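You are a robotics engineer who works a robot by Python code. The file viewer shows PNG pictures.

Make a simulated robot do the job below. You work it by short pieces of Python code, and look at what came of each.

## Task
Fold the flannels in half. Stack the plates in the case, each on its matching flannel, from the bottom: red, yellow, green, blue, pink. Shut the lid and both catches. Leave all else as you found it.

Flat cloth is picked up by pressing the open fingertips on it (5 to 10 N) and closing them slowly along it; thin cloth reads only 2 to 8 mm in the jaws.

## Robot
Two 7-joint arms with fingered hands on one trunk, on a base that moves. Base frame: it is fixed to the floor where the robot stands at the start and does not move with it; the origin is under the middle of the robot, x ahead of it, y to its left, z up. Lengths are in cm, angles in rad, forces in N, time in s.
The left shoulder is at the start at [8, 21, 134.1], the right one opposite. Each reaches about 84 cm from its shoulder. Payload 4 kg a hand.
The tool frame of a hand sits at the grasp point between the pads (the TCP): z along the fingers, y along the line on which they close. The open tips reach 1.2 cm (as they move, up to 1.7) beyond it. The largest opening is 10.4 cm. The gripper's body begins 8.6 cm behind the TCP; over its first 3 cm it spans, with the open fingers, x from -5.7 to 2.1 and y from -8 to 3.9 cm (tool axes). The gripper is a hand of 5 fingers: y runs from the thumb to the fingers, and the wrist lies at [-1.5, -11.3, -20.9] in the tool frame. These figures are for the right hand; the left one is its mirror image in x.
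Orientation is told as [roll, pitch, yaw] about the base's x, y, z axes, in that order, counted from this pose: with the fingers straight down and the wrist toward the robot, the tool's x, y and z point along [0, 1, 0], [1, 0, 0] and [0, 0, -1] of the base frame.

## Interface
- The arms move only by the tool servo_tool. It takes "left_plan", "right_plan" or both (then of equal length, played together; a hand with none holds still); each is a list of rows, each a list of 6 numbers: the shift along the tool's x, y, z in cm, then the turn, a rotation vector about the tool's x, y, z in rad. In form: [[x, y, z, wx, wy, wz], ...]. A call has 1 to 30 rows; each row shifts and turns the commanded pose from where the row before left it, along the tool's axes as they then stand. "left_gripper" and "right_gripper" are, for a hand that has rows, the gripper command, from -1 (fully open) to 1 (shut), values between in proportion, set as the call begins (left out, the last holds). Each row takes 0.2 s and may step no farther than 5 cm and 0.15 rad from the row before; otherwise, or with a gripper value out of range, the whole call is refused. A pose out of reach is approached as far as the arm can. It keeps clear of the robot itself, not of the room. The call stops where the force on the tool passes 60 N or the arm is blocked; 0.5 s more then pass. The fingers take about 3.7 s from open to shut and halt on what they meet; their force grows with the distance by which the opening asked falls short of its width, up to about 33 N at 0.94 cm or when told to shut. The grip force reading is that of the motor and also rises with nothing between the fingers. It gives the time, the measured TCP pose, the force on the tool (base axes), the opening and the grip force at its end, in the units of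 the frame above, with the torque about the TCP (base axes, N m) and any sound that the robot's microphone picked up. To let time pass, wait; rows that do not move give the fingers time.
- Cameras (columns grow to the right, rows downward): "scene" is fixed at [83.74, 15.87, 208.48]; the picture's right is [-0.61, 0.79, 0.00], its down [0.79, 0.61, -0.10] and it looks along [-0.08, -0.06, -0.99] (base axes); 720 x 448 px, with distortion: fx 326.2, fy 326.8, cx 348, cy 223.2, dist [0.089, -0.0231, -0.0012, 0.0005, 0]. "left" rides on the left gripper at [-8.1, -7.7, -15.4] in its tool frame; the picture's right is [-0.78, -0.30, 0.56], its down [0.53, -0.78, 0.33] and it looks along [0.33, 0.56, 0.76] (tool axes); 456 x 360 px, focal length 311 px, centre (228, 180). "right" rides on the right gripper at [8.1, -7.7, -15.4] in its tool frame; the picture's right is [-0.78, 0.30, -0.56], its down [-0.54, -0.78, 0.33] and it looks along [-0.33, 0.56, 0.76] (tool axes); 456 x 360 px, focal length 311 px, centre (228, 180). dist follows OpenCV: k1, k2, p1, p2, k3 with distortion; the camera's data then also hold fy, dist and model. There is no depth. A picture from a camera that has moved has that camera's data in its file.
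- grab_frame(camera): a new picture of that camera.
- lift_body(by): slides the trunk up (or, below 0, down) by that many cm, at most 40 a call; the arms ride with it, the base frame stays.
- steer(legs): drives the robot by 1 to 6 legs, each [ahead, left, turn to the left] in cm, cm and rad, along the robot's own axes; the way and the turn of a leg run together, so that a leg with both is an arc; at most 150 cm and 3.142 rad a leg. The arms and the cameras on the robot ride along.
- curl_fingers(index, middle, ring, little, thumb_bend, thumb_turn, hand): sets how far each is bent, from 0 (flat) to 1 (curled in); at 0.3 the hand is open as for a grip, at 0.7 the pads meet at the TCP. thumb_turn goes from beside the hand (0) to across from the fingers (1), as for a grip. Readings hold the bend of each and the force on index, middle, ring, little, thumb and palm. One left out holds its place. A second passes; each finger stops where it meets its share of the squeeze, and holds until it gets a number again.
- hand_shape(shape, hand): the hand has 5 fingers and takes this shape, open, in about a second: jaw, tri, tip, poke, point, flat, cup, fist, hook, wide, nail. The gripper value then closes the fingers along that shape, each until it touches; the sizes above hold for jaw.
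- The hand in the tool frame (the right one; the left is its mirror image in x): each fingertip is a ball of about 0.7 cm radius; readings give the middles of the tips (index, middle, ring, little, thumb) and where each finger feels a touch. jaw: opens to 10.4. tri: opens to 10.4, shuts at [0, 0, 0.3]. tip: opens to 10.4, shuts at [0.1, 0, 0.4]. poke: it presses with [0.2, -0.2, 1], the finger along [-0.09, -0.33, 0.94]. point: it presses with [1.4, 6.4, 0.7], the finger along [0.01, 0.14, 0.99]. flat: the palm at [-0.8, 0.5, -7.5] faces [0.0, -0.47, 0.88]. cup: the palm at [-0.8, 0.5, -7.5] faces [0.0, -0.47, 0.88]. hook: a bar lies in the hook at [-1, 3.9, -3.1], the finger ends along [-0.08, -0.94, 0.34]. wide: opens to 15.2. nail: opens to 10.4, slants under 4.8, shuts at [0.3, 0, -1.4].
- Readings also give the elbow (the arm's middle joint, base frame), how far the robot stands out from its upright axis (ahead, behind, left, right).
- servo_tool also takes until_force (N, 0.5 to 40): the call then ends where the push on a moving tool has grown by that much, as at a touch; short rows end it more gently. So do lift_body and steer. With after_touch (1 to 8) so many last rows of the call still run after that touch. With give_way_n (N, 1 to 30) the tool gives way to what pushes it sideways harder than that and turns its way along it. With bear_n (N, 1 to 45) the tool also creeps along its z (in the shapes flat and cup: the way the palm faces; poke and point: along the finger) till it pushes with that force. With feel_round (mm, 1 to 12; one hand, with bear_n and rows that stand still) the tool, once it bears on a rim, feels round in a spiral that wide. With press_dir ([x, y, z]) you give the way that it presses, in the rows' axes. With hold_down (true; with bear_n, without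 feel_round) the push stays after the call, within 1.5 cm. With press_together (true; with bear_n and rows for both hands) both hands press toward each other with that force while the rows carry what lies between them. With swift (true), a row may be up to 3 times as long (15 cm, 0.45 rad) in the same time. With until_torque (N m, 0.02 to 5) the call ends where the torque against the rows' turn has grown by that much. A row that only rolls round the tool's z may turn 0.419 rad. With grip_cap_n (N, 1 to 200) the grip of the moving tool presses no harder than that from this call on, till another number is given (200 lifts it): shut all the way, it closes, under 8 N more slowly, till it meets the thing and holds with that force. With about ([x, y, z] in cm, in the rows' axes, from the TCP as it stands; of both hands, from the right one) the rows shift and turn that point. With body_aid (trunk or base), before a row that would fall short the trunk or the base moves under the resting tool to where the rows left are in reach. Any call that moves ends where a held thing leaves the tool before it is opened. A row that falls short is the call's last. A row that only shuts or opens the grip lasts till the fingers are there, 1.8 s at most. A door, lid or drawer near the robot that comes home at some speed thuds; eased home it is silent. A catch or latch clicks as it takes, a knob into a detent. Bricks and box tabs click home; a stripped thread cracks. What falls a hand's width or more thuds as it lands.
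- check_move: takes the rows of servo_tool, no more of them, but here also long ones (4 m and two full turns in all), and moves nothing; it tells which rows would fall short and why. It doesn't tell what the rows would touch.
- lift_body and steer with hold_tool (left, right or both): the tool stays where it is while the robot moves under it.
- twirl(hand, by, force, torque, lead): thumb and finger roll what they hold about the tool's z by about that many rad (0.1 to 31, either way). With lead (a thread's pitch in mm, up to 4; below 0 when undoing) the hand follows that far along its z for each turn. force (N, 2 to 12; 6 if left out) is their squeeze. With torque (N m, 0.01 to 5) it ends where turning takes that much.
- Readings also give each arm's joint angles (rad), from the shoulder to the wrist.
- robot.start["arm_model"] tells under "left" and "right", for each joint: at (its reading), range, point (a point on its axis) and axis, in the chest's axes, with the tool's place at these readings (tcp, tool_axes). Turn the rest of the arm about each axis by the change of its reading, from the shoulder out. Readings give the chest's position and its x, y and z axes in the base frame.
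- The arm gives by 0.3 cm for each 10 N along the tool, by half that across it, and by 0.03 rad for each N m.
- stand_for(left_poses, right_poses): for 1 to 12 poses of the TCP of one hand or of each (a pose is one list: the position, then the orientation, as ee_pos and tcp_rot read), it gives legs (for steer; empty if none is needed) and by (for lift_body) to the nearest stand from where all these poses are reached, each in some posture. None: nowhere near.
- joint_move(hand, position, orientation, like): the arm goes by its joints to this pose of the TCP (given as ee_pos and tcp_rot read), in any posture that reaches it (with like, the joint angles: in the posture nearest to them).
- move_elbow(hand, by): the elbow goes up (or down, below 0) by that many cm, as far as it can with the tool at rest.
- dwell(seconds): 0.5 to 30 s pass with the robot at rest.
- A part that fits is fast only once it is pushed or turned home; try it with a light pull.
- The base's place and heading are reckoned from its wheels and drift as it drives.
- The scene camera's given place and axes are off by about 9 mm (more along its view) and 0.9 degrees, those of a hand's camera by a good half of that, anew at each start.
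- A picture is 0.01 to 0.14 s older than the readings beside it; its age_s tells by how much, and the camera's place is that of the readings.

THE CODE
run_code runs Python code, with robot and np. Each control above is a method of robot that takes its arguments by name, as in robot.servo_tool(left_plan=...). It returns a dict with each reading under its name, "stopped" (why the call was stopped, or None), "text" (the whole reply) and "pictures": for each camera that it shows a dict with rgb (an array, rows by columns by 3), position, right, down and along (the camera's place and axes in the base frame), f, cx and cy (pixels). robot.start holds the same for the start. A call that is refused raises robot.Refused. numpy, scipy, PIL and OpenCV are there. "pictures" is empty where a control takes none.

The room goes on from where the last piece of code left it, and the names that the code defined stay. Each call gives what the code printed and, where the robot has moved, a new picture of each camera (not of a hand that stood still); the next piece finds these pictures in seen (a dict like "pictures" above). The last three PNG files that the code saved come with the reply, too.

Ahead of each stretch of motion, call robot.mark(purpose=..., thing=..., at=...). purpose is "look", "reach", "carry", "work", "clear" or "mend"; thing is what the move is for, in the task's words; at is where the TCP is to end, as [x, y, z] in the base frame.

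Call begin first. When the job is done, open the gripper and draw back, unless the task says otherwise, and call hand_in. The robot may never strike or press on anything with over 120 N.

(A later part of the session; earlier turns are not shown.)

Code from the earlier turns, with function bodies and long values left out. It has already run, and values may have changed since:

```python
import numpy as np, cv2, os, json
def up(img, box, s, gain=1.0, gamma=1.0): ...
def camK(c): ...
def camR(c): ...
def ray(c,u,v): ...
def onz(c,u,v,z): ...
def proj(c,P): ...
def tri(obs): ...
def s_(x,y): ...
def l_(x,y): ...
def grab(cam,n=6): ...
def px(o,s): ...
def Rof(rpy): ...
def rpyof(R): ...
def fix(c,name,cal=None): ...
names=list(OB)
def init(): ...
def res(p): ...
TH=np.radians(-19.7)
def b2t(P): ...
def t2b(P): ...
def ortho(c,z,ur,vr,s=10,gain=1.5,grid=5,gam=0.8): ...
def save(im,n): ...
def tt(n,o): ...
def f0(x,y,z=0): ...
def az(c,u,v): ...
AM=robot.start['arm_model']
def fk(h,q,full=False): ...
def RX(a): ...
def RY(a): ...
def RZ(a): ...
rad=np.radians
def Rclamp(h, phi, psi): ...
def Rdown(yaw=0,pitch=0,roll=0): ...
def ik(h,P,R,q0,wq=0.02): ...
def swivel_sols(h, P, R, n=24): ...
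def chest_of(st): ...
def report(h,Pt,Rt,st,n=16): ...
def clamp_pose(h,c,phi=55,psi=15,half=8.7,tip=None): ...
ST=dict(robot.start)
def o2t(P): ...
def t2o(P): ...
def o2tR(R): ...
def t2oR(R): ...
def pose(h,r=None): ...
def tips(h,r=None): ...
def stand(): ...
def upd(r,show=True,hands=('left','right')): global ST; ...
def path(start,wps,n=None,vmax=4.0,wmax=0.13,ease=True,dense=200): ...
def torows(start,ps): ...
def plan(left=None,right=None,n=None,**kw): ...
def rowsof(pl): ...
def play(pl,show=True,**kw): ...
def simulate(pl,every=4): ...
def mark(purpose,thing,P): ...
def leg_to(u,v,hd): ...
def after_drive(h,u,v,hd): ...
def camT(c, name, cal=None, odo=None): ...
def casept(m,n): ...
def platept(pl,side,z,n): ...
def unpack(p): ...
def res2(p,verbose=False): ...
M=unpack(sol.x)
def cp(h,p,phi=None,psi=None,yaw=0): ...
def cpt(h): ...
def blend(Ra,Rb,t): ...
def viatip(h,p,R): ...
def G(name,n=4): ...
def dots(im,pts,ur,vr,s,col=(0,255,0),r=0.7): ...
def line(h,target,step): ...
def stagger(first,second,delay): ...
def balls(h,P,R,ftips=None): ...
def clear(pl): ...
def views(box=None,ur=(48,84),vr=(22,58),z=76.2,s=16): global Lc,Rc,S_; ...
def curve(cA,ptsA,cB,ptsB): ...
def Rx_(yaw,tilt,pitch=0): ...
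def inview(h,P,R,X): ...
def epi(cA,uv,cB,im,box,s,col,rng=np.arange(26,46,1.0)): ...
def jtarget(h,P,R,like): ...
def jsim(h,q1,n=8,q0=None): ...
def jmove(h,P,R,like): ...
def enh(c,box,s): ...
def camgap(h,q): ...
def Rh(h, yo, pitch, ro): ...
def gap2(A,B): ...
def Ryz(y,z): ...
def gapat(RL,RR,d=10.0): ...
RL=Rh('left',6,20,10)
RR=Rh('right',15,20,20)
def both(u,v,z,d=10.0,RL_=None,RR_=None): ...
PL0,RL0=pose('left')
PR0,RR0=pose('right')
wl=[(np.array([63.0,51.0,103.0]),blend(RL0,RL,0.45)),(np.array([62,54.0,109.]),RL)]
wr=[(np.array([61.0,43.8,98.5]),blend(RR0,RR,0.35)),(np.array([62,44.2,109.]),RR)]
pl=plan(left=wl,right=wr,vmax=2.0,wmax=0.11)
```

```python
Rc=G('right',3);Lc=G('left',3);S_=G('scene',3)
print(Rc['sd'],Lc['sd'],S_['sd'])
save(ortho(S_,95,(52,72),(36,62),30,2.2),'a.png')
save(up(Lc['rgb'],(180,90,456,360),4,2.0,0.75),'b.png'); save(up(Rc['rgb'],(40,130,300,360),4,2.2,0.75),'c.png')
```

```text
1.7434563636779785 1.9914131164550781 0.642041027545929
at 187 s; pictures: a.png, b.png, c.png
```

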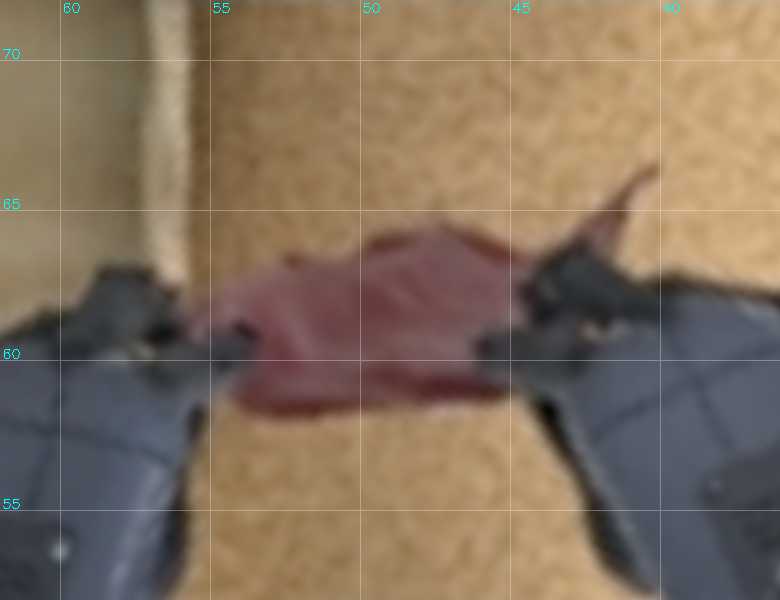

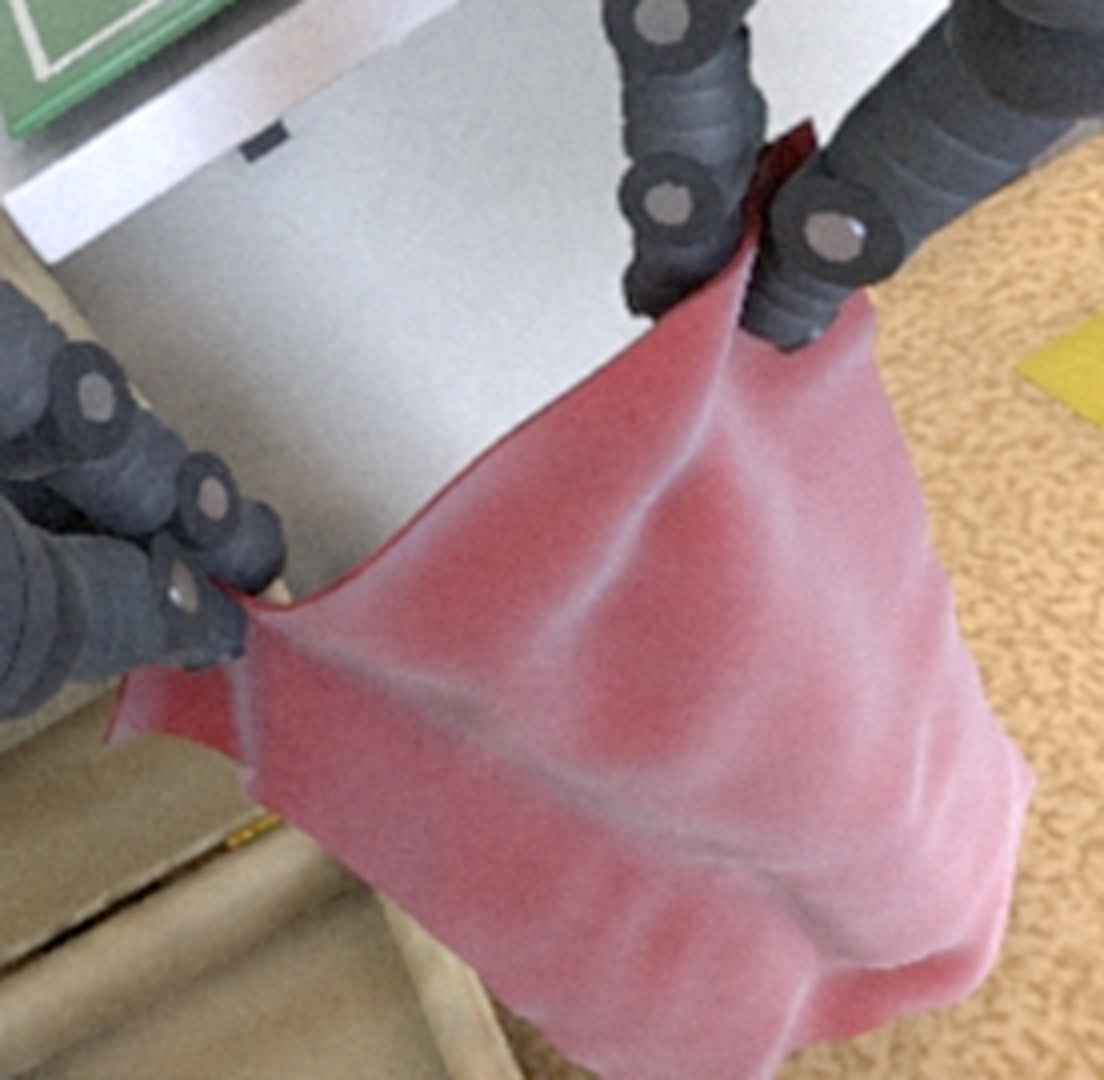

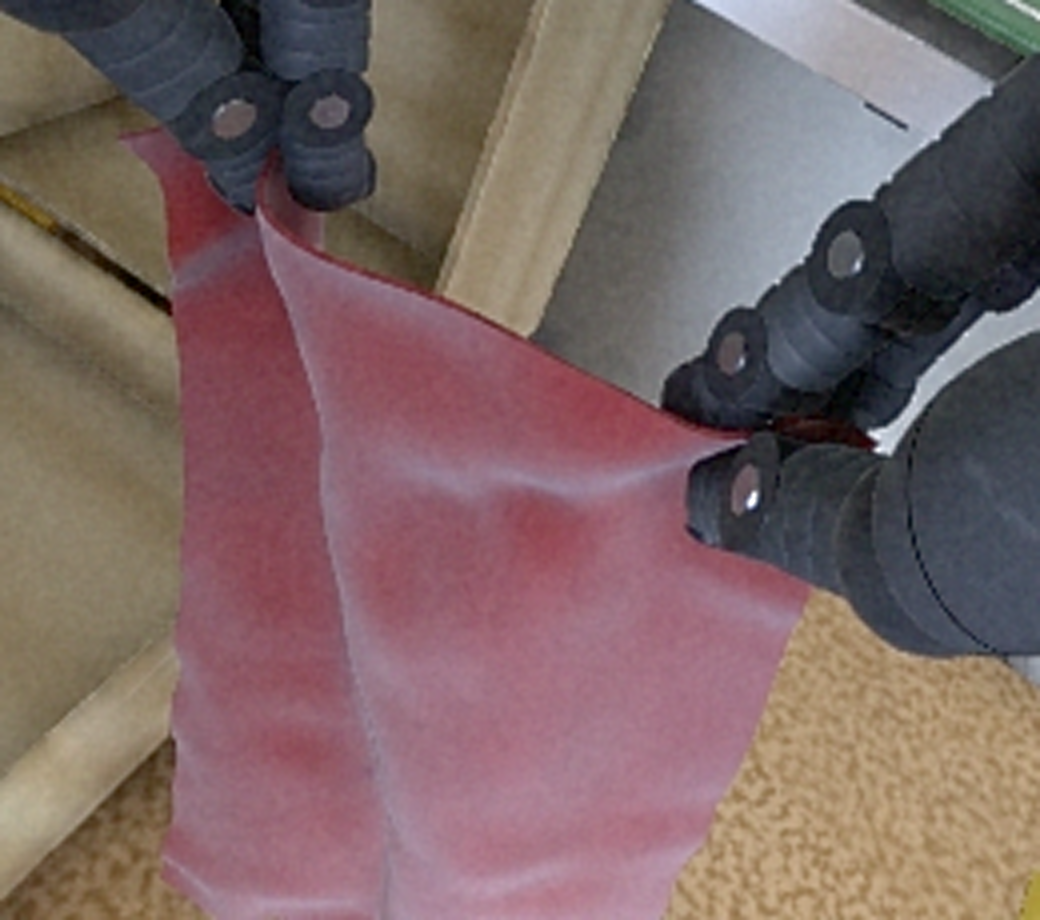

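```python
pL=px((180,90),4); pR=px((40,130),4)
sp=proj(S_,t2b(np.array([[66.5,40.1,95.]])))[0]
P,e=tri([(Lc,*pL(1035,775)),(S_,*sp)]); print('bottom right corner?',b2t(P),e)
P,e=tri([(Lc,*pL(107,742)),(Rc,*pR(122,137))]); print('top left corner',b2t(P),e)
P,e=tri([(Lc,*pL(810,120)),(Rc,*pR(876,447))]); print('top right corner',b2t(P),e)
P,e=tri([(Lc,*pL(250,790)),(Rc,*pR(175,280))]); print('left edge',b2t(P),e)
P,e=tri([(Lc,*pL(868,295)),(Rc,*pR(808,600))]); print('right edge',b2t(P),e)
for z in (79,80,81,82,83): print(z,b2t(onz(Lc,*pL(1035,775),z)),b2t(onz(Lc,*pL(975,1000),z)),b2t(onz(Lc,*pL(800,1050),z)),b2t(onz(Rc,*pR(163,870),z)))
print(M.keys(), M['case'])
```

```text
bottom right corner? [65.6  39.8  81.26] [array([ 0.1, -0. ]), array([0., 0.])]
top left corner [ 61.49  56.52 107.22] [array([-0.2, -0.4]), array([-0.2,  0.3])]
top right corner [ 62.79  42.77 109.48] [array([0.2, 0.2]), array([ 0.1, -0.3])]
left edge [ 61.89  55.55 104.  ] [array([-0.9, -1.5]), array([-0.9,  1.3])]
right edge [ 63.23  42.33 105.13] [array([0.6, 0.7]), array([ 0.3, -0.8])]
79 [66.55 39.24 79.  ] [62.1  44.84 79.  ] [62.96 49.74 79.  ] [62.  54.1 79. ]
80 [66.13 39.5  80.  ] [61.78 44.96 80.  ] [62.62 49.74 80.  ] [61.7  53.85 80.  ]
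81 [65.71 39.75 81.  ] [61.46 45.09 81.  ] [62.29 49.75 81.  ] [61.39 53.61 81.  ]
82 [65.29 40.   82.  ] [61.15 45.21 82.  ] [61.95 49.76 82.  ] [61.09 53.36 82.  ]
83 [64.87 40.25 83.  ] [60.83 45.33 83.  ] [61.62 49.76 83.  ] [60.78 53.11 83.  ]
dict_keys(['cal', 'odo', 'case', 'pl', 'side', 'zp', 'zt', 'fl']) [64.77 69.7   0.   11.55 11.53  0.96 81.05 76.46  1.69 10.83  0.41]
at 187 s; pictures: none, as the robot has not moved
```

```python
from scipy.optimize import minimize
def strip_sim(pathpts,lb=2.0,Lf=28.8,flap=1.8,N=48,pitch=20,th0=None):
    ds=Lf/N; B=lb**3; out=[]
    th=np.full(N,np.pi/2) if th0 is None else th0.copy(); th[:3]=[1.0,1.2,1.4]
    tend=np.pi/2+rad(pitch)
    for (xh,zh) in pathpts:
        def f(t):
            c,s=np.cos(t),np.sin(t); x=np.cumsum(c)*ds; z=np.cumsum(s)*ds
            d=np.diff(np.r_[t,tend]); E=B/2*np.sum(d**2)/ds; g=np.zeros(N); g-=B*d/ds; g[1:]+=B*d[:-1]/ds
            gz=np.full(N,ds); E+=np.sum(z)*ds
            fl=np.where(np.arange(N)>N*0.62,0.3,0.0); pen=np.minimum(z-fl,0); E+=300*np.sum(pen**2); gz+=600*pen
            gx=np.zeros(N); E+=100*((x[-1]-xh)**2+(z[-1]-zh)**2); gx[-1]+=200*(x[-1]-xh); gz[-1]+=200*(z[-1]-zh)
            Gx=np.cumsum(gx[::-1])[::-1]; Gz=np.cumsum(gz[::-1])[::-1]
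            return E,g+ds*(-s*Gx+c*Gz)
        th=minimize(f,th,jac=True,method='L-BFGS-B',options=dict(maxiter=4000,maxfun=8000)).x
        x=np.r_[0,np.cumsum(np.cos(th))*ds]; z=np.r_[0,np.cumsum(np.sin(th))*ds]
        H=200*(xh-x[-1]); s=ds*np.sum(z[:int(N*0.62)]<0.05)
        out.append((x,z,H,s))
    return out
def dens(w,k=4):
    w=np.array(w,float); return np.vstack([w[i]+np.outer(np.linspace(0,1,k,endpoint=False),w[i+1]-w[i]) for i in range(len(w)-1)]+[w[-1:]])
W=[(2.5,28),(7,25),(12,21),(15.5,16.5),(14,12.5),(10,8.5),(6,5.5),(4,4.6),(3,4.2)]
ims=[]
for lb in (1.2,1.8,2.4):
    o=strip_sim(dens(W),lb); im=np.full((620,460,3),255,np.uint8)
    for k,(x,z,H,s) in enumerate(o[::4]):
        pts=np.stack([40+x*20,600-z*20],1).astype(np.int32); cv2.polylines(im,[pts],False,(200*(k%2),0,200*((k+1)%2)),1,cv2.LINE_AA)
        # top end after release if the top layer lies down from its first contact (or from the apex)
        ia=np.argmax(x); S=np.arange(len(x))*28.8/48
        print(lb,W[k],'H %.1f laid %.1f apex x %.1f z %.1f s %.1f'%(H,s,x[ia],z[ia],S[ia]))
    for xx in range(0,21,5): cv2.line(im,(40+xx*20,600),(40+xx*20,610),(0,0,0),1)
    ims.append(im)
save(np.hstack(ims),'a.png')
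```

```text
1.2 (2.5, 28) H 0.2 laid 0.6 apex x 2.5 z 26.7 s 27.6
1.2 (7, 25) H 1.0 laid 3.0 apex x 7.0 z 24.3 s 28.2
1.2 (12, 21) H 1.7 laid 6.6 apex x 12.0 z 20.9 s 28.8
1.2 (15.5, 16.5) H 1.3 laid 11.4 apex x 15.5 z 15.8 s 28.2
1.2 (14, 12.5) H -1.0 laid 16.2 apex x 16.5 z 1.4 s 17.4
1.2 (10, 8.5) H -0.0 laid 15.6 apex x 15.5 z 0.3 s 15.6
1.2 (6, 5.5) H -0.1 laid 15.0 apex x 15.0 z 0.8 s 15.6
1.2 (4, 4.6) H -0.1 laid 14.4 apex x 14.5 z 0.8 s 15.0
1.2 (3, 4.2) H -0.2 laid 14.4 apex x 14.2 z 0.4 s 14.4
1.8 (2.5, 28) H -0.0 laid 0.6 apex x 2.6 z 10.5 s 11.4
1.8 (7, 25) H 0.8 laid 2.4 apex x 7.0 z 23.7 s 27.6
1.8 (12, 21) H 1.7 laid 6.0 apex x 12.0 z 20.3 s 28.2
1.8 (15.5, 16.5) H 1.2 laid 10.8 apex x 15.5 z 15.8 s 28.2
1.8 (14, 12.5) H -1.4 laid 15.6 apex x 16.7 z 2.0 s 18.0
1.8 (10, 8.5) H -1.2 laid 16.8 apex x 17.0 z 0.8 s 17.4
1.8 (6, 5.5) H -0.2 laid 15.0 apex x 15.2 z 0.8 s 15.6
1.8 (4, 4.6) H -0.2 laid 14.4 apex x 14.6 z 0.8 s 15.0
1.8 (3, 4.2) H -0.1 laid 13.8 apex x 14.2 z 0.6 s 14.4
2.4 (2.5, 28) H -0.2 laid 0.6 apex x 2.9 z 7.5 s 8.4
2.4 (7, 25) H 0.7 laid 2.4 apex x 7.1 z 23.1 s 27.0
2.4 (12, 21) H 1.6 laid 6.0 apex x 12.1 z 19.7 s 27.6
2.4 (15.5, 16.5) H 1.0 laid 10.8 apex x 15.6 z 15.2 s 27.6
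2.4 (14, 12.5) H -1.8 laid 15.0 apex x 16.9 z 2.7 s 18.6
2.4 (10, 8.5) H -2.0 laid 16.2 apex x 17.4 z 1.3 s 18.0
2.4 (6, 5.5) H 0.3 laid 14.4 apex x 15.0 z 1.1 s 15.6
2.4 (4, 4.6) H -0.0 laid 13.8 apex x 14.5 z 1.1 s 15.0
2.4 (3, 4.2) H -0.1 laid 13.2 apex x 14.1 z 1.4 s 15.0
at 187 s; pictures: a.png
```

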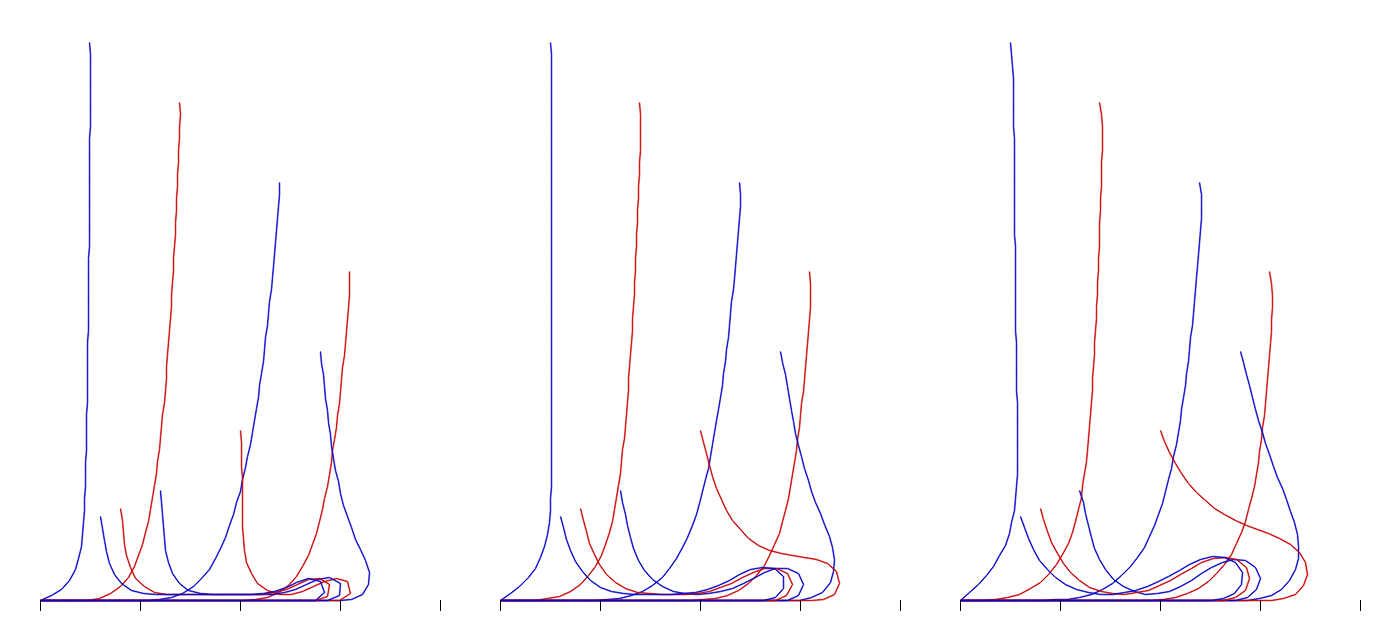

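```python
for a in [(0,4,20,24),(0,5,14,28),(2,5,14,26),(3,5,15,23),(0,6,12,28),(2,6,12,26)]:
    print(a,'%.1f'%gapat(Rh('left',a[0],20,a[1]),Rh('right',a[2],20,a[3]),10.3))
RL=Rh('left',2,20,6); RR=Rh('right',13,20,26)
UB,VC,ZF=57.1,69.6,76.46
def two(x,h,d=10.3,dz=-1.0,zf=None,ub=None,vc=None,RL_=None,RR_=None):
    zf=ZF if zf is None else zf; ub=UB if ub is None else ub; vc=VC if vc is None else vc
    return (np.array([ub+x,vc+d/2,zf+h-dz/2]),RL if RL_ is None else RL_),(np.array([ub+x,vc-d/2,zf+h+dz/2]),RR if RR_ is None else RR_)
def plan2(ws,**kw): return plan(left=[w[0] for w in ws],right=[w[1] for w in ws],**kw)
Wt=[two(3.5,36.3,vc=52),two(0,36.3,vc=66),two(-0.6,34.5),two(-0.6,30.3)]
Wf=[two(*p) for p in [(2.5,28),(7,25),(12,21),(15,16.8),(13.5,13.2),(9.5,10.4),(6.5,7.4),(4.5,4.6)]]
pl=plan2(Wt+Wf,vmax=2.5)
print(clear(pl)); simulate(pl,4)
```

```text
(0, 4, 20, 24) 2.9
(0, 5, 14, 28) 3.0
(2, 5, 14, 26) 2.8
(3, 5, 15, 23) 2.4
(0, 6, 12, 28) 2.8
(2, 6, 12, 26) 2.6
Traceback (most recent call last):
  File "code9", line 48, in <genexpr>
    n=max(len(path(pose(h),x,n,**kw)) for h,x in w.items())
                   ~~~~^^^
  File "code9", line 12, in pose
    return o2t(r[h+'_ee_pos']),o2tR(Rof(r[h+'_tcp_rot']))
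           ~~~^^^^^^^^^^^^^^^^
  File "code9", line 6, in o2t
    def o2t(P): return RZ(ODO[2])@(b2t(P)-PIV)+PIV+[ODO[0],ODO[1],0]
                                   ~~~^^^
  File "code6", line 4, in b2t
    def b2t(P): return np.array(P,float)@W
                       ~~~~~~~~~~~~~~~~~^~
ValueError: matmul: Input operand 1 has a mismatch in its core dimension 0, with gufunc signature (n?,k),(k,m?)->(n?,m?) (size 9 is different from 3)
at 187 s; pictures: none, as the robot has not moved
```

```python
print(TH)
W=RZ(TH)
print(pose('left')[0],pose('right')[0])
# globals used by helpers
import types
used=set()
for k,v in list(globals().items()):
    if isinstance(v,types.FunctionType) and v.__code__.co_filename.startswith('code'):
        def names(co):
            s=set(co.co_names)
            for c in co.co_consts:
                if isinstance(c,types.CodeType): s|=names(c)
            return s
        used|={n for n in names(v.__code__) if n in globals() and not callable(globals()[n]) and not isinstance(globals()[n],types.ModuleType)}
print(sorted(used))
```

```text
-0.3438298626428829
[ 62.04  53.99 108.97] [ 62.03  44.26 109.06]
['AM', 'B0', 'CAL', 'CAMP', 'CAMR', 'CO', 'FO', 'L', 'LOG', 'Lc', 'OB', 'ODO', 'PHI', 'PIV', 'PO', 'PSI', 'RL', 'RR', 'Rc', 'S', 'SG', 'ST', 'S_', 'Sf', 'T', 'TH', 'TIP', 'UB', 'VC', 'VIEWS', 'W', 'WR', 'ZF', 'cams', 'full', 'r_', 'robot', 'x']
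at 187 s; pictures: none, as the robot has not moved
```

```python
pl=plan2(Wt+Wf,vmax=2.5)
print(clear(pl)); simulate(pl,4)
```

```text
[3.  2.8 2.1 1.8 1.8 1.8 1.9 1.9 2.  2.1 2.8 2.8 2.8 2.8 2.8 2.8 2.8 2.8 2.8 2.8 2.8 2.8 2.8 2.8 2.8 2.8 2.8 2.8 2.8]
left 0 tcp [ 61.85  54.34 109.72] el [29.54 64.38 99.31] wr [ 44.76  60.9  125.  ] q [-0.3   0.46 -0.12  2.07  0.12 -1.52  0.16] err 0.001
left 4 tcp [ 59.35  61.23 113.26] el [ 31.83  65.77 100.4 ] wr [ 41.77  65.52 128.78] q [-0.18  0.55 -0.05  2.19  0.16 -1.74  0.07] err 0.000
left 8 tcp [ 57.18  70.73 113.26] el [ 31.46  68.77 100.52] wr [ 39.59  75.02 128.78] q [ 0.06  0.55  0.14  2.18  0.45 -1.82 -0.17] err 0.000
left 12 tcp [ 56.9   74.75 106.54] el [25.54 67.24 98.08] wr [ 39.31  79.03 122.06] q [ 0.14  0.33  0.22  2.1   0.56 -1.61 -0.39] err 0.000
left 16 tcp [ 65.07  74.75 101.26] el [26.86 67.1  98.45] wr [ 47.49  79.03 116.78] q [ 0.06  0.38  0.17  1.79  0.48 -1.31 -0.43] err 0.000
left 20 tcp [71.96 74.75 94.49] el [28.9  67.3  99.18] wr [ 54.38  79.04 110.01] q [ 0.01  0.45  0.15  1.43  0.48 -1.02 -0.52] err 0.000
left 24 tcp [66.49 74.75 87.27] el [22.56 65.62 97.36] wr [ 48.91  79.04 102.79] q [ 0.04  0.22  0.17  1.47  0.62 -0.89 -0.69] err 0.000
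left 28 tcp [61.6  74.75 81.56] el [17.9  64.14 96.99] wr [44.02 79.04 97.08] q [ 0.07  0.06  0.19  1.45  0.79 -0.79 -0.9 ] err 0.001
right 0 tcp [ 61.77  44.64 109.76] el [ 39.01  15.07 100.27] wr [ 47.55  31.68 123.83] q [ 0.85  0.49 -1.1   2.31  0.32 -1.43  0.68] err 0.000
right 4 tcp [ 59.03  51.92 112.26] el [ 45.09  18.48 102.45] wr [ 44.96  37.88 125.43] q [ 0.48  0.64 -1.08  2.28  0.16 -1.53  1.02] err 0.000
right 8 tcp [ 57.02  61.27 112.23] el [ 49.51  25.75 105.4 ] wr [ 42.96  47.23 125.4 ] q [ 0.09  0.79 -1.07  2.07  0.   -1.6   1.27] err 0.000
right 12 tcp [ 57.45  64.45 105.15] el [ 46.64  24.78 102.93] wr [ 43.38  50.41 118.32] q [ 0.11  0.66 -1.2   1.91 -0.17 -1.38  1.35] err 0.000
right 16 tcp [65.48 64.45 99.97] el [ 46.56  22.56 102.9 ] wr [ 51.41  50.41 113.14] q [ 0.24  0.66 -1.2   1.66 -0.1  -1.05  1.3 ] err 0.000
right 20 tcp [72.05 64.45 93.18] el [ 47.02  22.58 103.24] wr [ 57.98  50.41 106.35] q [ 0.24  0.68 -1.19  1.34 -0.09 -0.74  1.32] err 0.000
right 24 tcp [66.39 64.45 86.18] el [41.22 22.47 99.77] wr [52.32 50.41 99.35] q [ 0.23  0.45 -1.21  1.32 -0.41 -0.65  1.47] err 0.000
right 28 tcp [61.6  64.45 80.56] el [36.82 22.67 98.15] wr [47.53 50.41 93.73] q [ 0.19  0.29 -1.19  1.24 -0.72 -0.58  1.67] err 0.000
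at 187 s; pictures: none, as the robot has not moved
```

```python
Wt=[two(3.8,36.5,vc=51.5),two(0,36.5,vc=66),two(-0.6,34.8),two(-0.6,31.2)]
pl=plan2(Wt,vmax=2.0)
print(len(pl['left']),robot.check_move(**rowsof(pl))['text'][:200])
mark('carry','red flannel',Wt[-1][0][0])
r=play(pl)
```

```text
17 every row is in reach
left fingertips at the last pose, as now bent (base frame): [[78.3, 49.1, 108.0], [79.2, 51.2, 107.6], [77.4, 54.1, 113.9], [77.7, 55.3, 114.2], [78.3, 50.2, 107.7]]
right finger
t 191.4 stopped None stand [ 15.65  42.4   14.76 127.07]
  | left joints allow a turn about the tool's z of: [3.491, -1.92]
  | right joints allow a turn about the tool's z of: [0.873, -1.396]
  | stops so far: 2, the hardest at 64 N
  left tcp [ 56.49  74.76 108.16] F [ 1.17 -2.66  2.2 ] gap 0.0 ff [0.0, 0.0, 0.0, 0.0, 0.1, 0.0] el [26.86 67.88 98.5 ] q [ 0.15  0.38  0.23  2.14  0.57 -1.68 -0.36]
  right tcp [ 56.57  64.47 107.13] F [0.77 0.81 0.7 ] gap 0.0 ff [0.0, 0.1, 0.0, 0.0, 0.1, 0.0] el [ 47.76  25.82 103.7 ] q [ 0.06  0.7  -1.19  1.95 -0.15 -1.47  1.37]
at 192 s; pictures: scene, right, left
```

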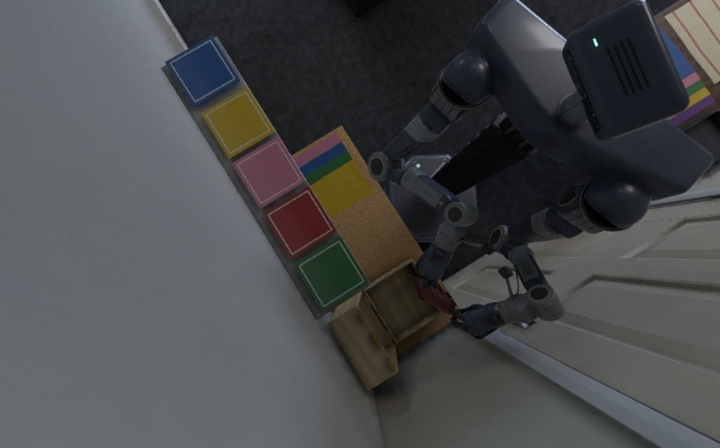

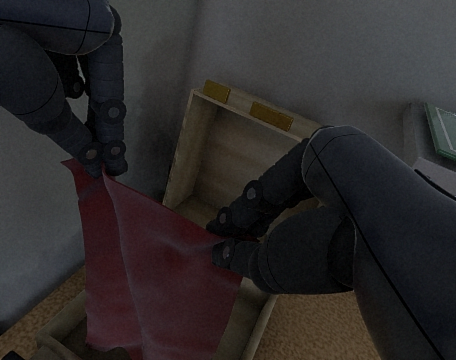

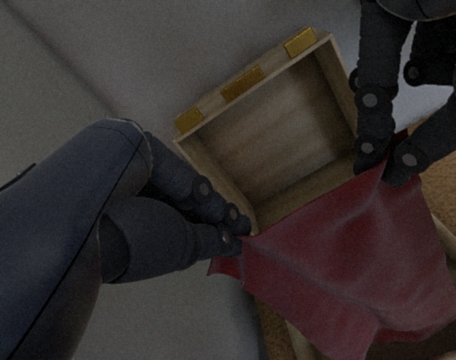

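```python
Rc=G('right',4);Lc=G('left',4);S_=G('scene',4)
print(Rc['sd'],Lc['sd'],S_['sd'])
save(np.hstack([ortho(c,77,(48,80),(54,86),18,2.6) for c in (Lc,S_,Rc)]),'a.png')
save(up(Lc['rgb'],(180,90,456,360),4,2.4,0.75),'b.png'); save(up(Rc['rgb'],(40,130,300,360),4,2.6,0.75),'c.png')
```

```text
2.550309181213379 2.0659961700439453 0.7172591686248779
at 192 s; pictures: a.png, b.png, c.png
```

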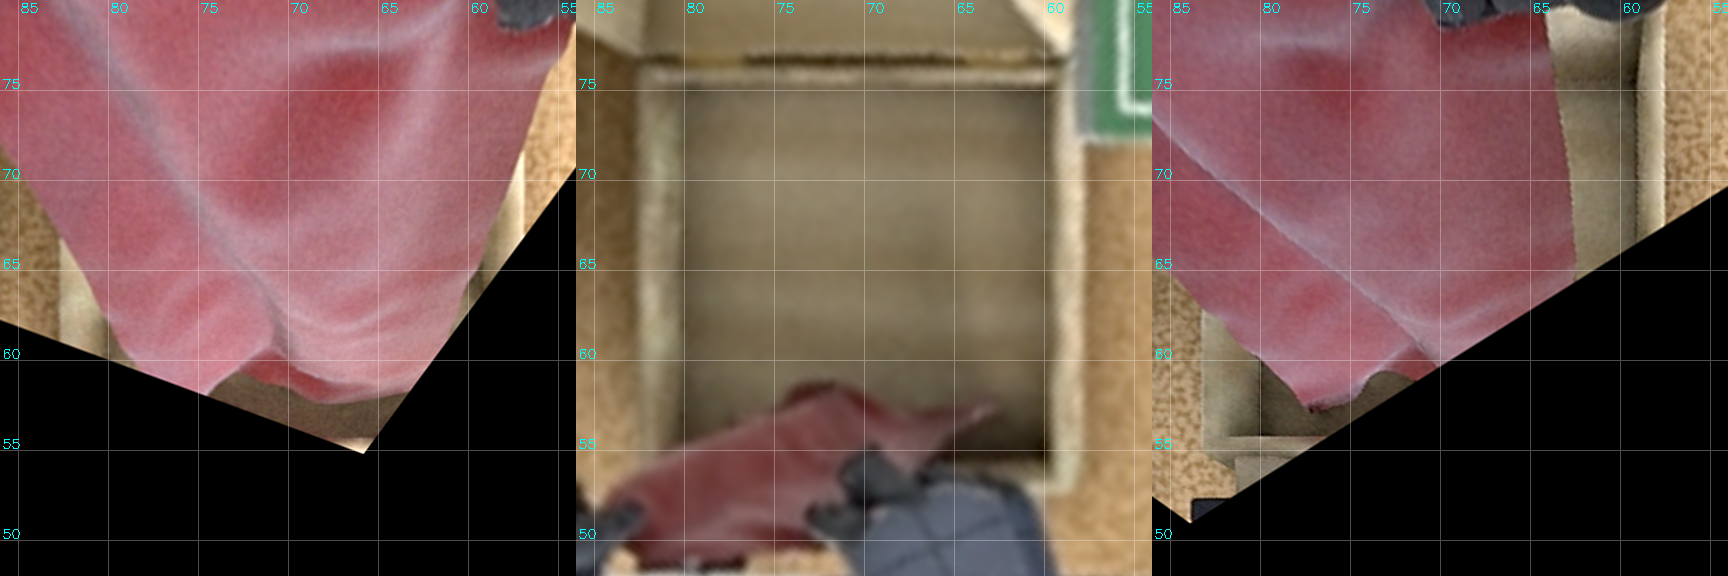

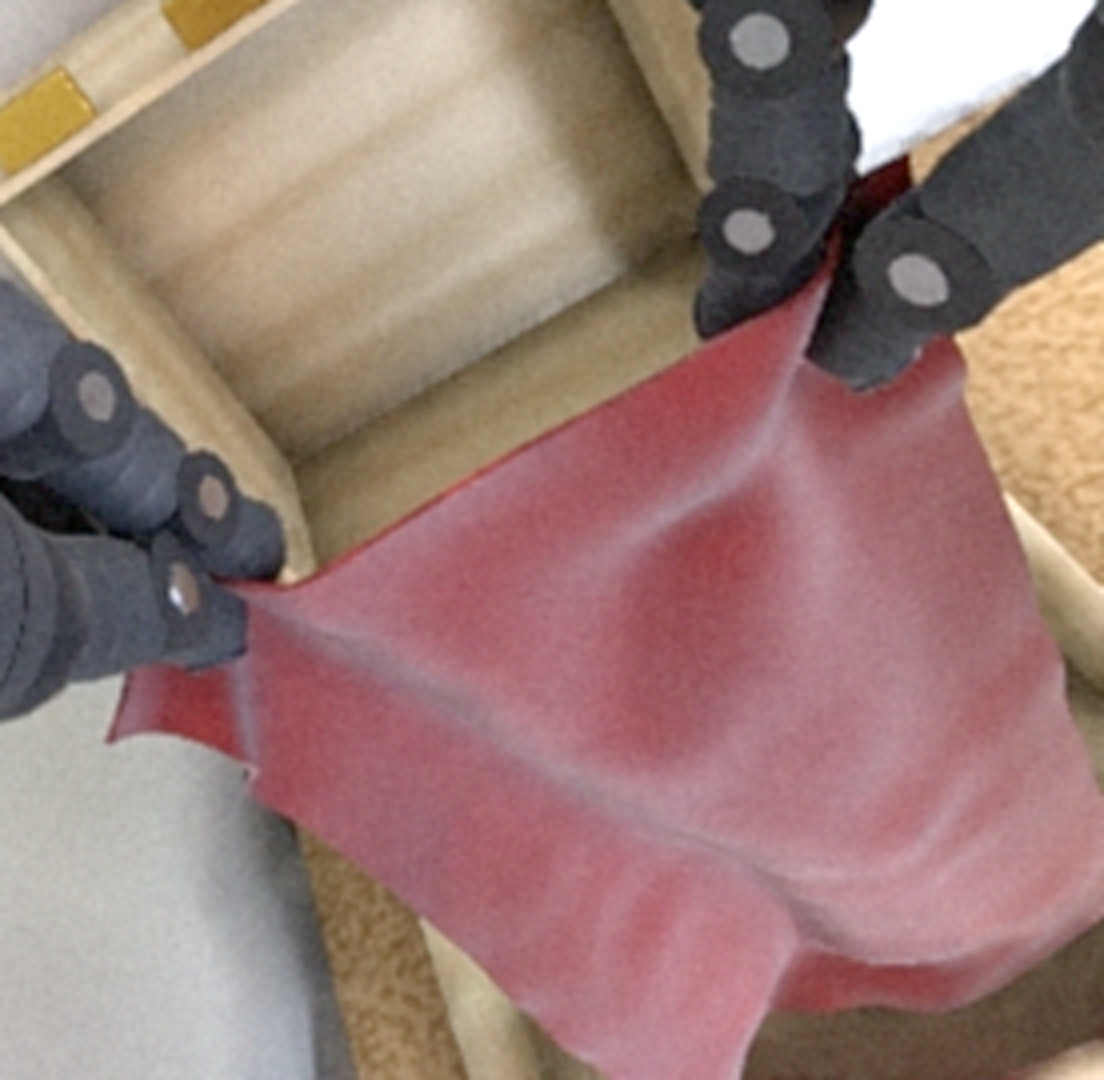

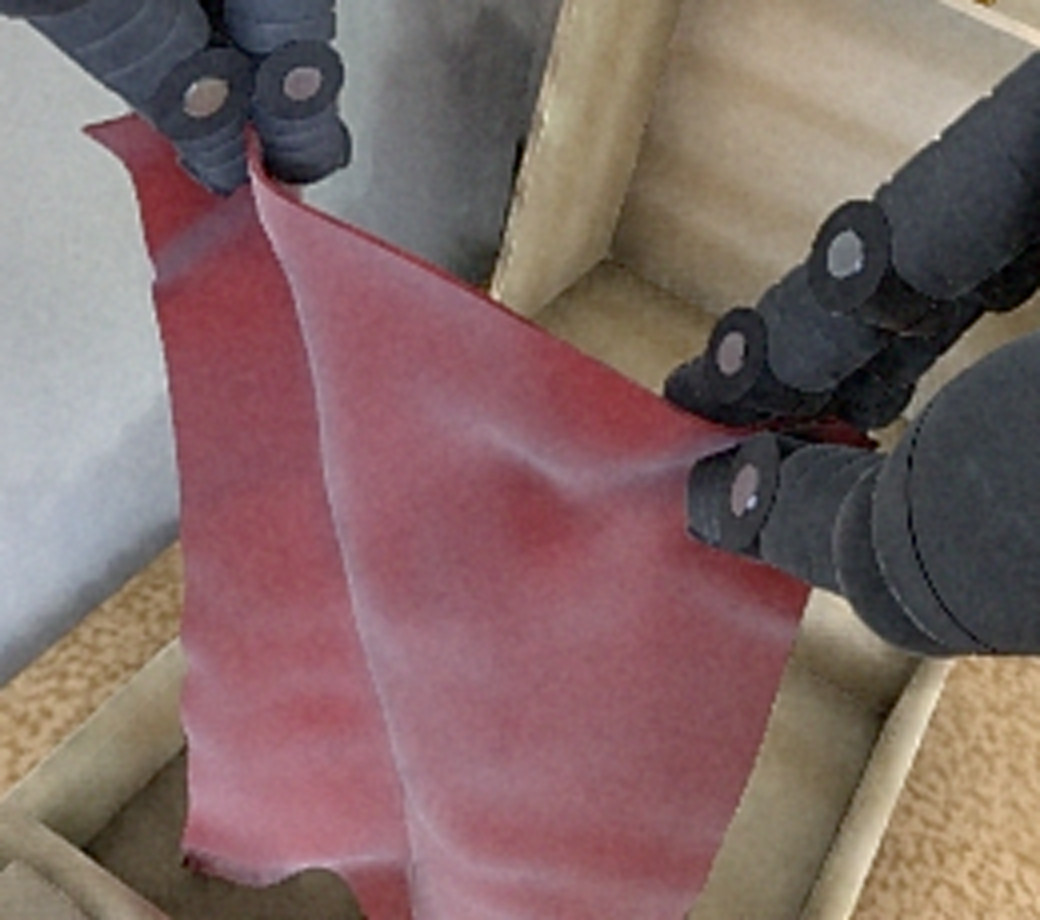

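```python
Wf1=[two(*p) for p in [(0.6,29.0),(3.2,27.6),(7.5,25.2),(13,21.2),(15.3,17)]]
pl=plan2(Wf1,vmax=1.4)
print(len(pl['left']))
mark('work','red flannel',Wf1[-1][0][0])
r=play(pl)
def cv(z=76.8,n=4,g=2.6,ur=(50,80),vr=(55,85)):
    global Lc,Rc,S_
    Rc=G('right',n);Lc=G('left',n);S_=G('scene',n)
    save(np.hstack([ortho(c,z,ur,vr,19,g) for c in (Lc,S_,Rc)]),'a.png')
    save(up(Lc['rgb'],(0,0,456,360),3,g,0.75),'b.png'); save(up(Rc['rgb'],(0,0,456,360),3,g,0.75),'c.png')
cv()
```

```text
18
t 195.7 stopped None stand [ 15.65  42.4   14.76 127.03]
  | left joints allow a turn about the tool's z of: [2.094, -3.316]
  | right joints allow a turn about the tool's z of: [2.618, -2.618]
  | stops so far: 2, the hardest at 64 N
  left tcp [72.41 74.74 93.96] F [ 1.61 -2.72  2.2 ] gap 0.0 ff [0.1, 0.1, 0.0, 0.0, 0.0, 0.0] el [28.87 67.34 99.1 ] q [ 0.02  0.45  0.14  1.42  0.49 -1.01 -0.53]
  right tcp [72.43 64.32 92.88] F [0.95 1.19 0.9 ] gap 0.0 ff [0.0, 0.1, 0.0, 0.1, 0.0, 0.0] el [ 46.86  22.5  102.9 ] q [ 0.24  0.66 -1.18  1.35 -0.1  -0.73  1.31]
at 196 s; pictures: scene, right, left, a.png, b.png, c.png
```

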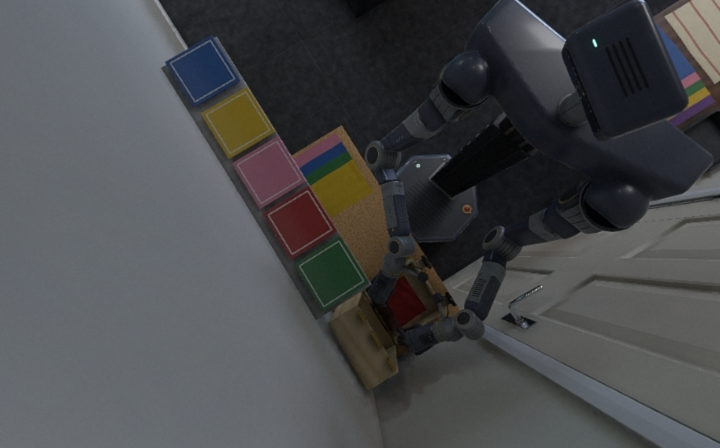

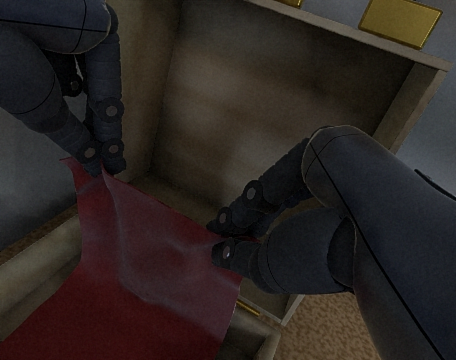

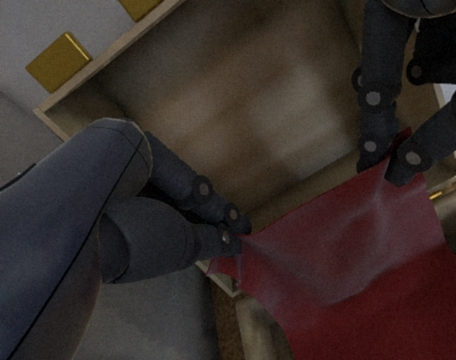

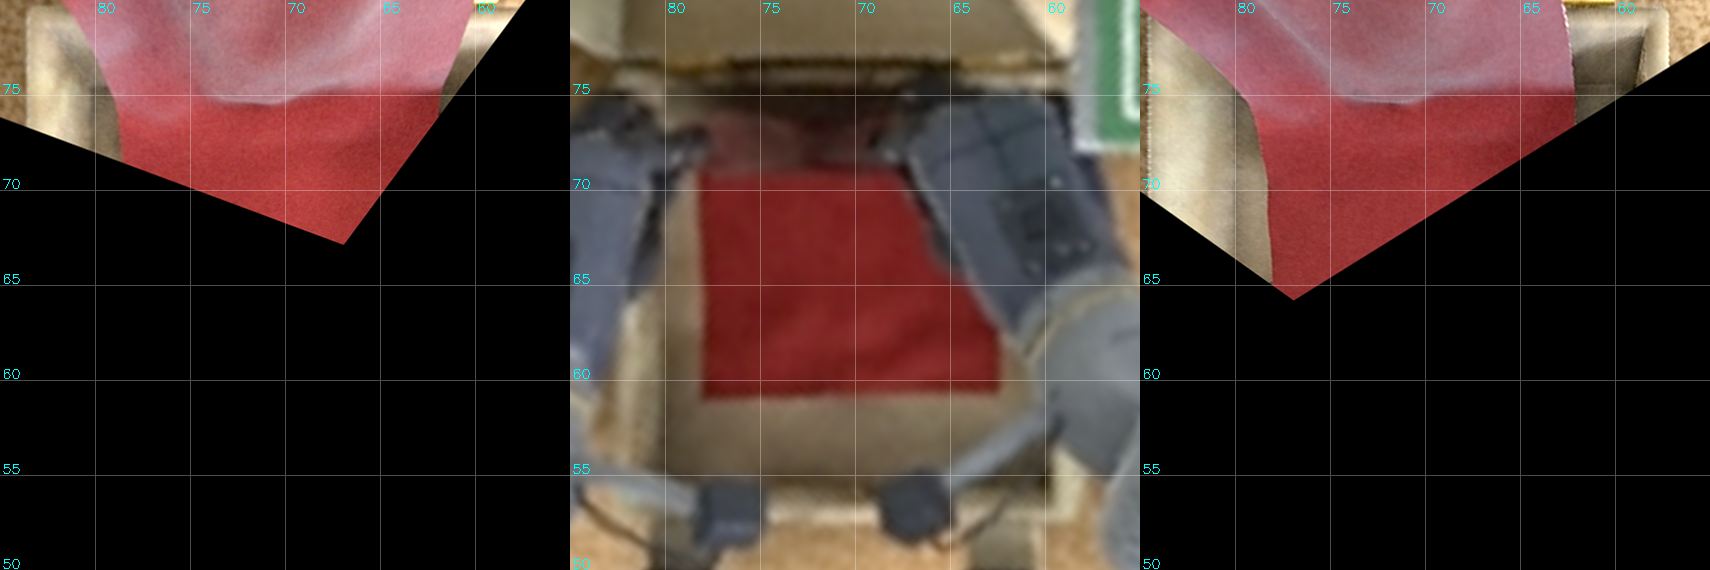

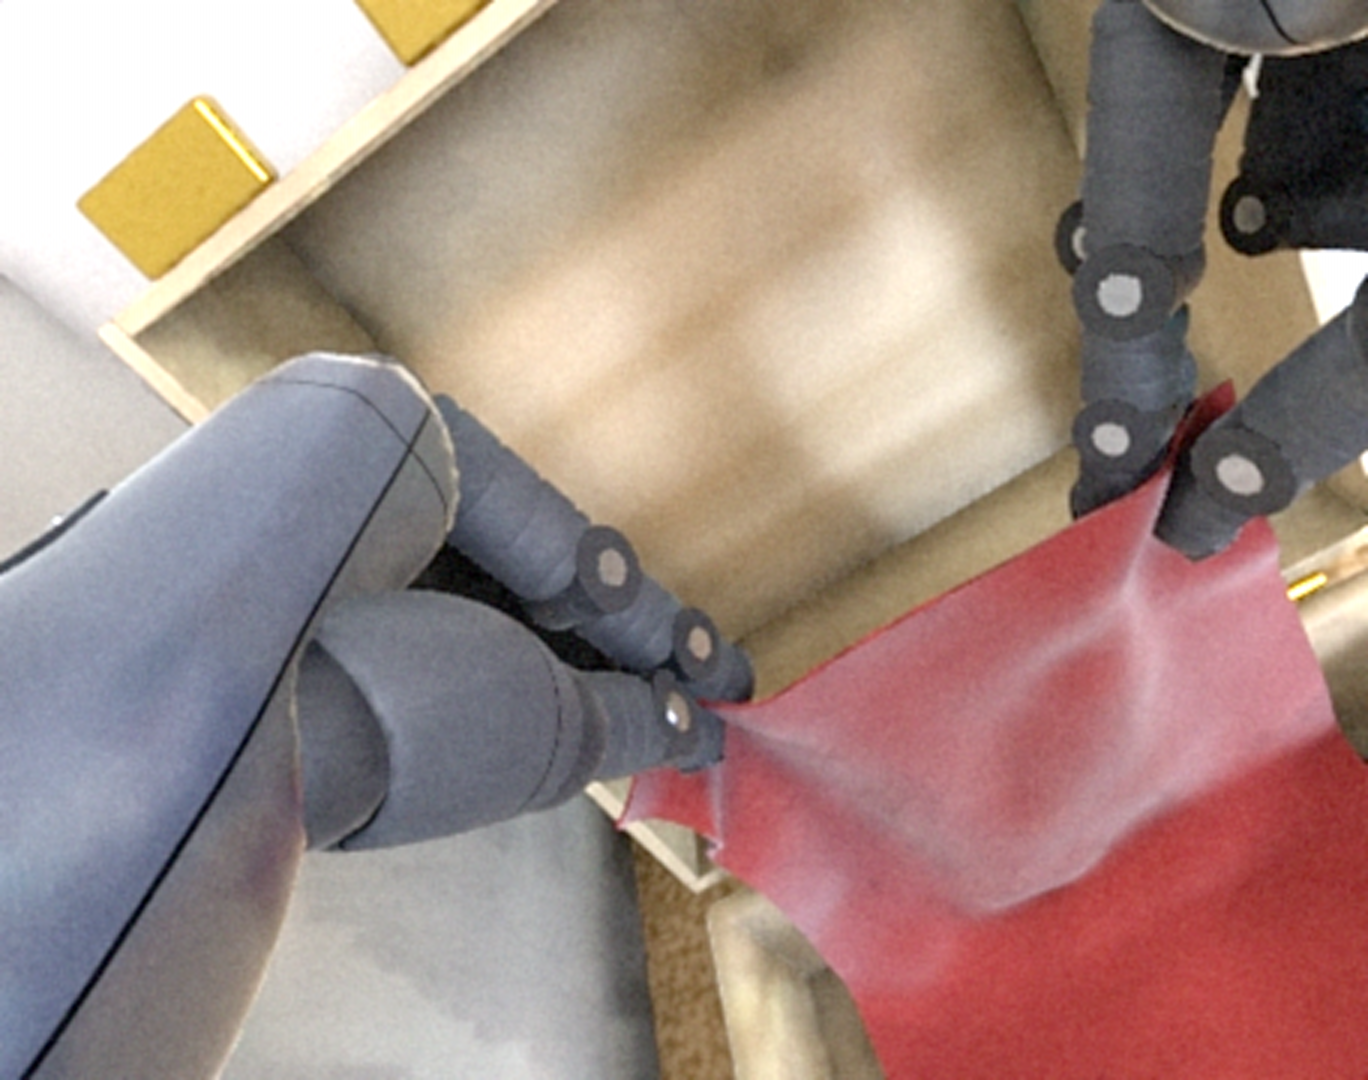

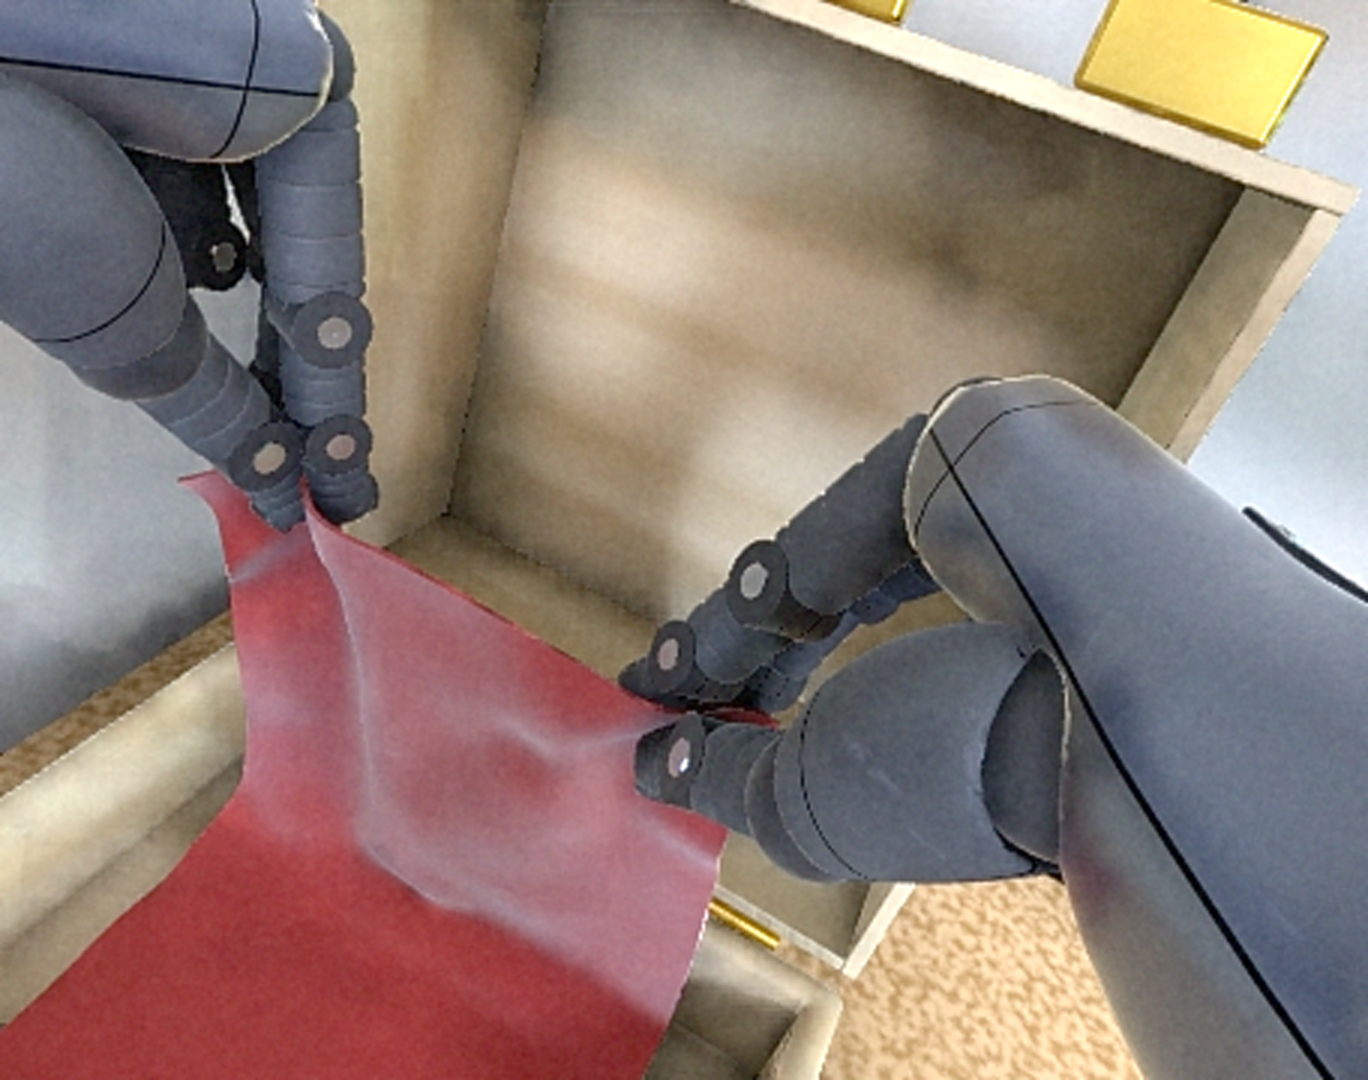

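```python
def two(x,h,d=10.3,dz=-1.0,dx=0.0,zf=None,ub=None,vc=None,RL_=None,RR_=None):
    zf=ZF if zf is None else zf; ub=UB if ub is None else ub; vc=VC if vc is None else vc
    return (np.array([ub+x-dx/2,vc+d/2,zf+h-dz/2]),RL if RL_ is None else RL_),(np.array([ub+x+dx/2,vc-d/2,zf+h+dz/2]),RR if RR_ is None else RR_)
UB=59.1; VC=69.7
Wf2=[two(13.5,15.2),two(12.6,13.3,dx=0.1),two(9.5,10.6,dz=-0.8,dx=0.3),two(6.7,7.6,dz=-0.6,dx=0.5),two(4.8,4.8,dz=-0.4,dx=0.6)]
pl=plan2(Wf2,vmax=1.3)
print(len(pl['left']),clear(pl).min())
mark('work','red flannel',Wf2[-1][0][0])
r=play(pl)
cv(z=77.2)
```

```text
15 2.8
t 199.6 stopped None stand [ 15.65  42.4   14.76 127.07]
  | left joints allow a turn about the tool's z of: [2.618, -0.349]
  | right joints allow a turn about the tool's z of: [2.618, -5.934]
  | stops so far: 2, the hardest at 64 N
  left tcp [63.55 74.81 81.51] F [ 3.7  -1.44  0.3 ] gap 0.0 ff [0.0, 0.0, 0.0, 0.0, 0.1, 0.0] el [19.44 64.59 97.  ] q [ 0.07  0.11  0.17  1.4   0.77 -0.78 -0.87]
  right tcp [64.23 64.55 81.03] F [ 1.36  0.06 -0.3 ] gap 0.0 ff [0.1, 0.0, 0.0, 0.0, 0.0, 0.0] el [38.81 22.93 98.7 ] q [ 0.17  0.36 -1.17  1.21 -0.64 -0.58  1.64]
at 200 s; pictures: scene, right, left, a.png, b.png, c.png
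```

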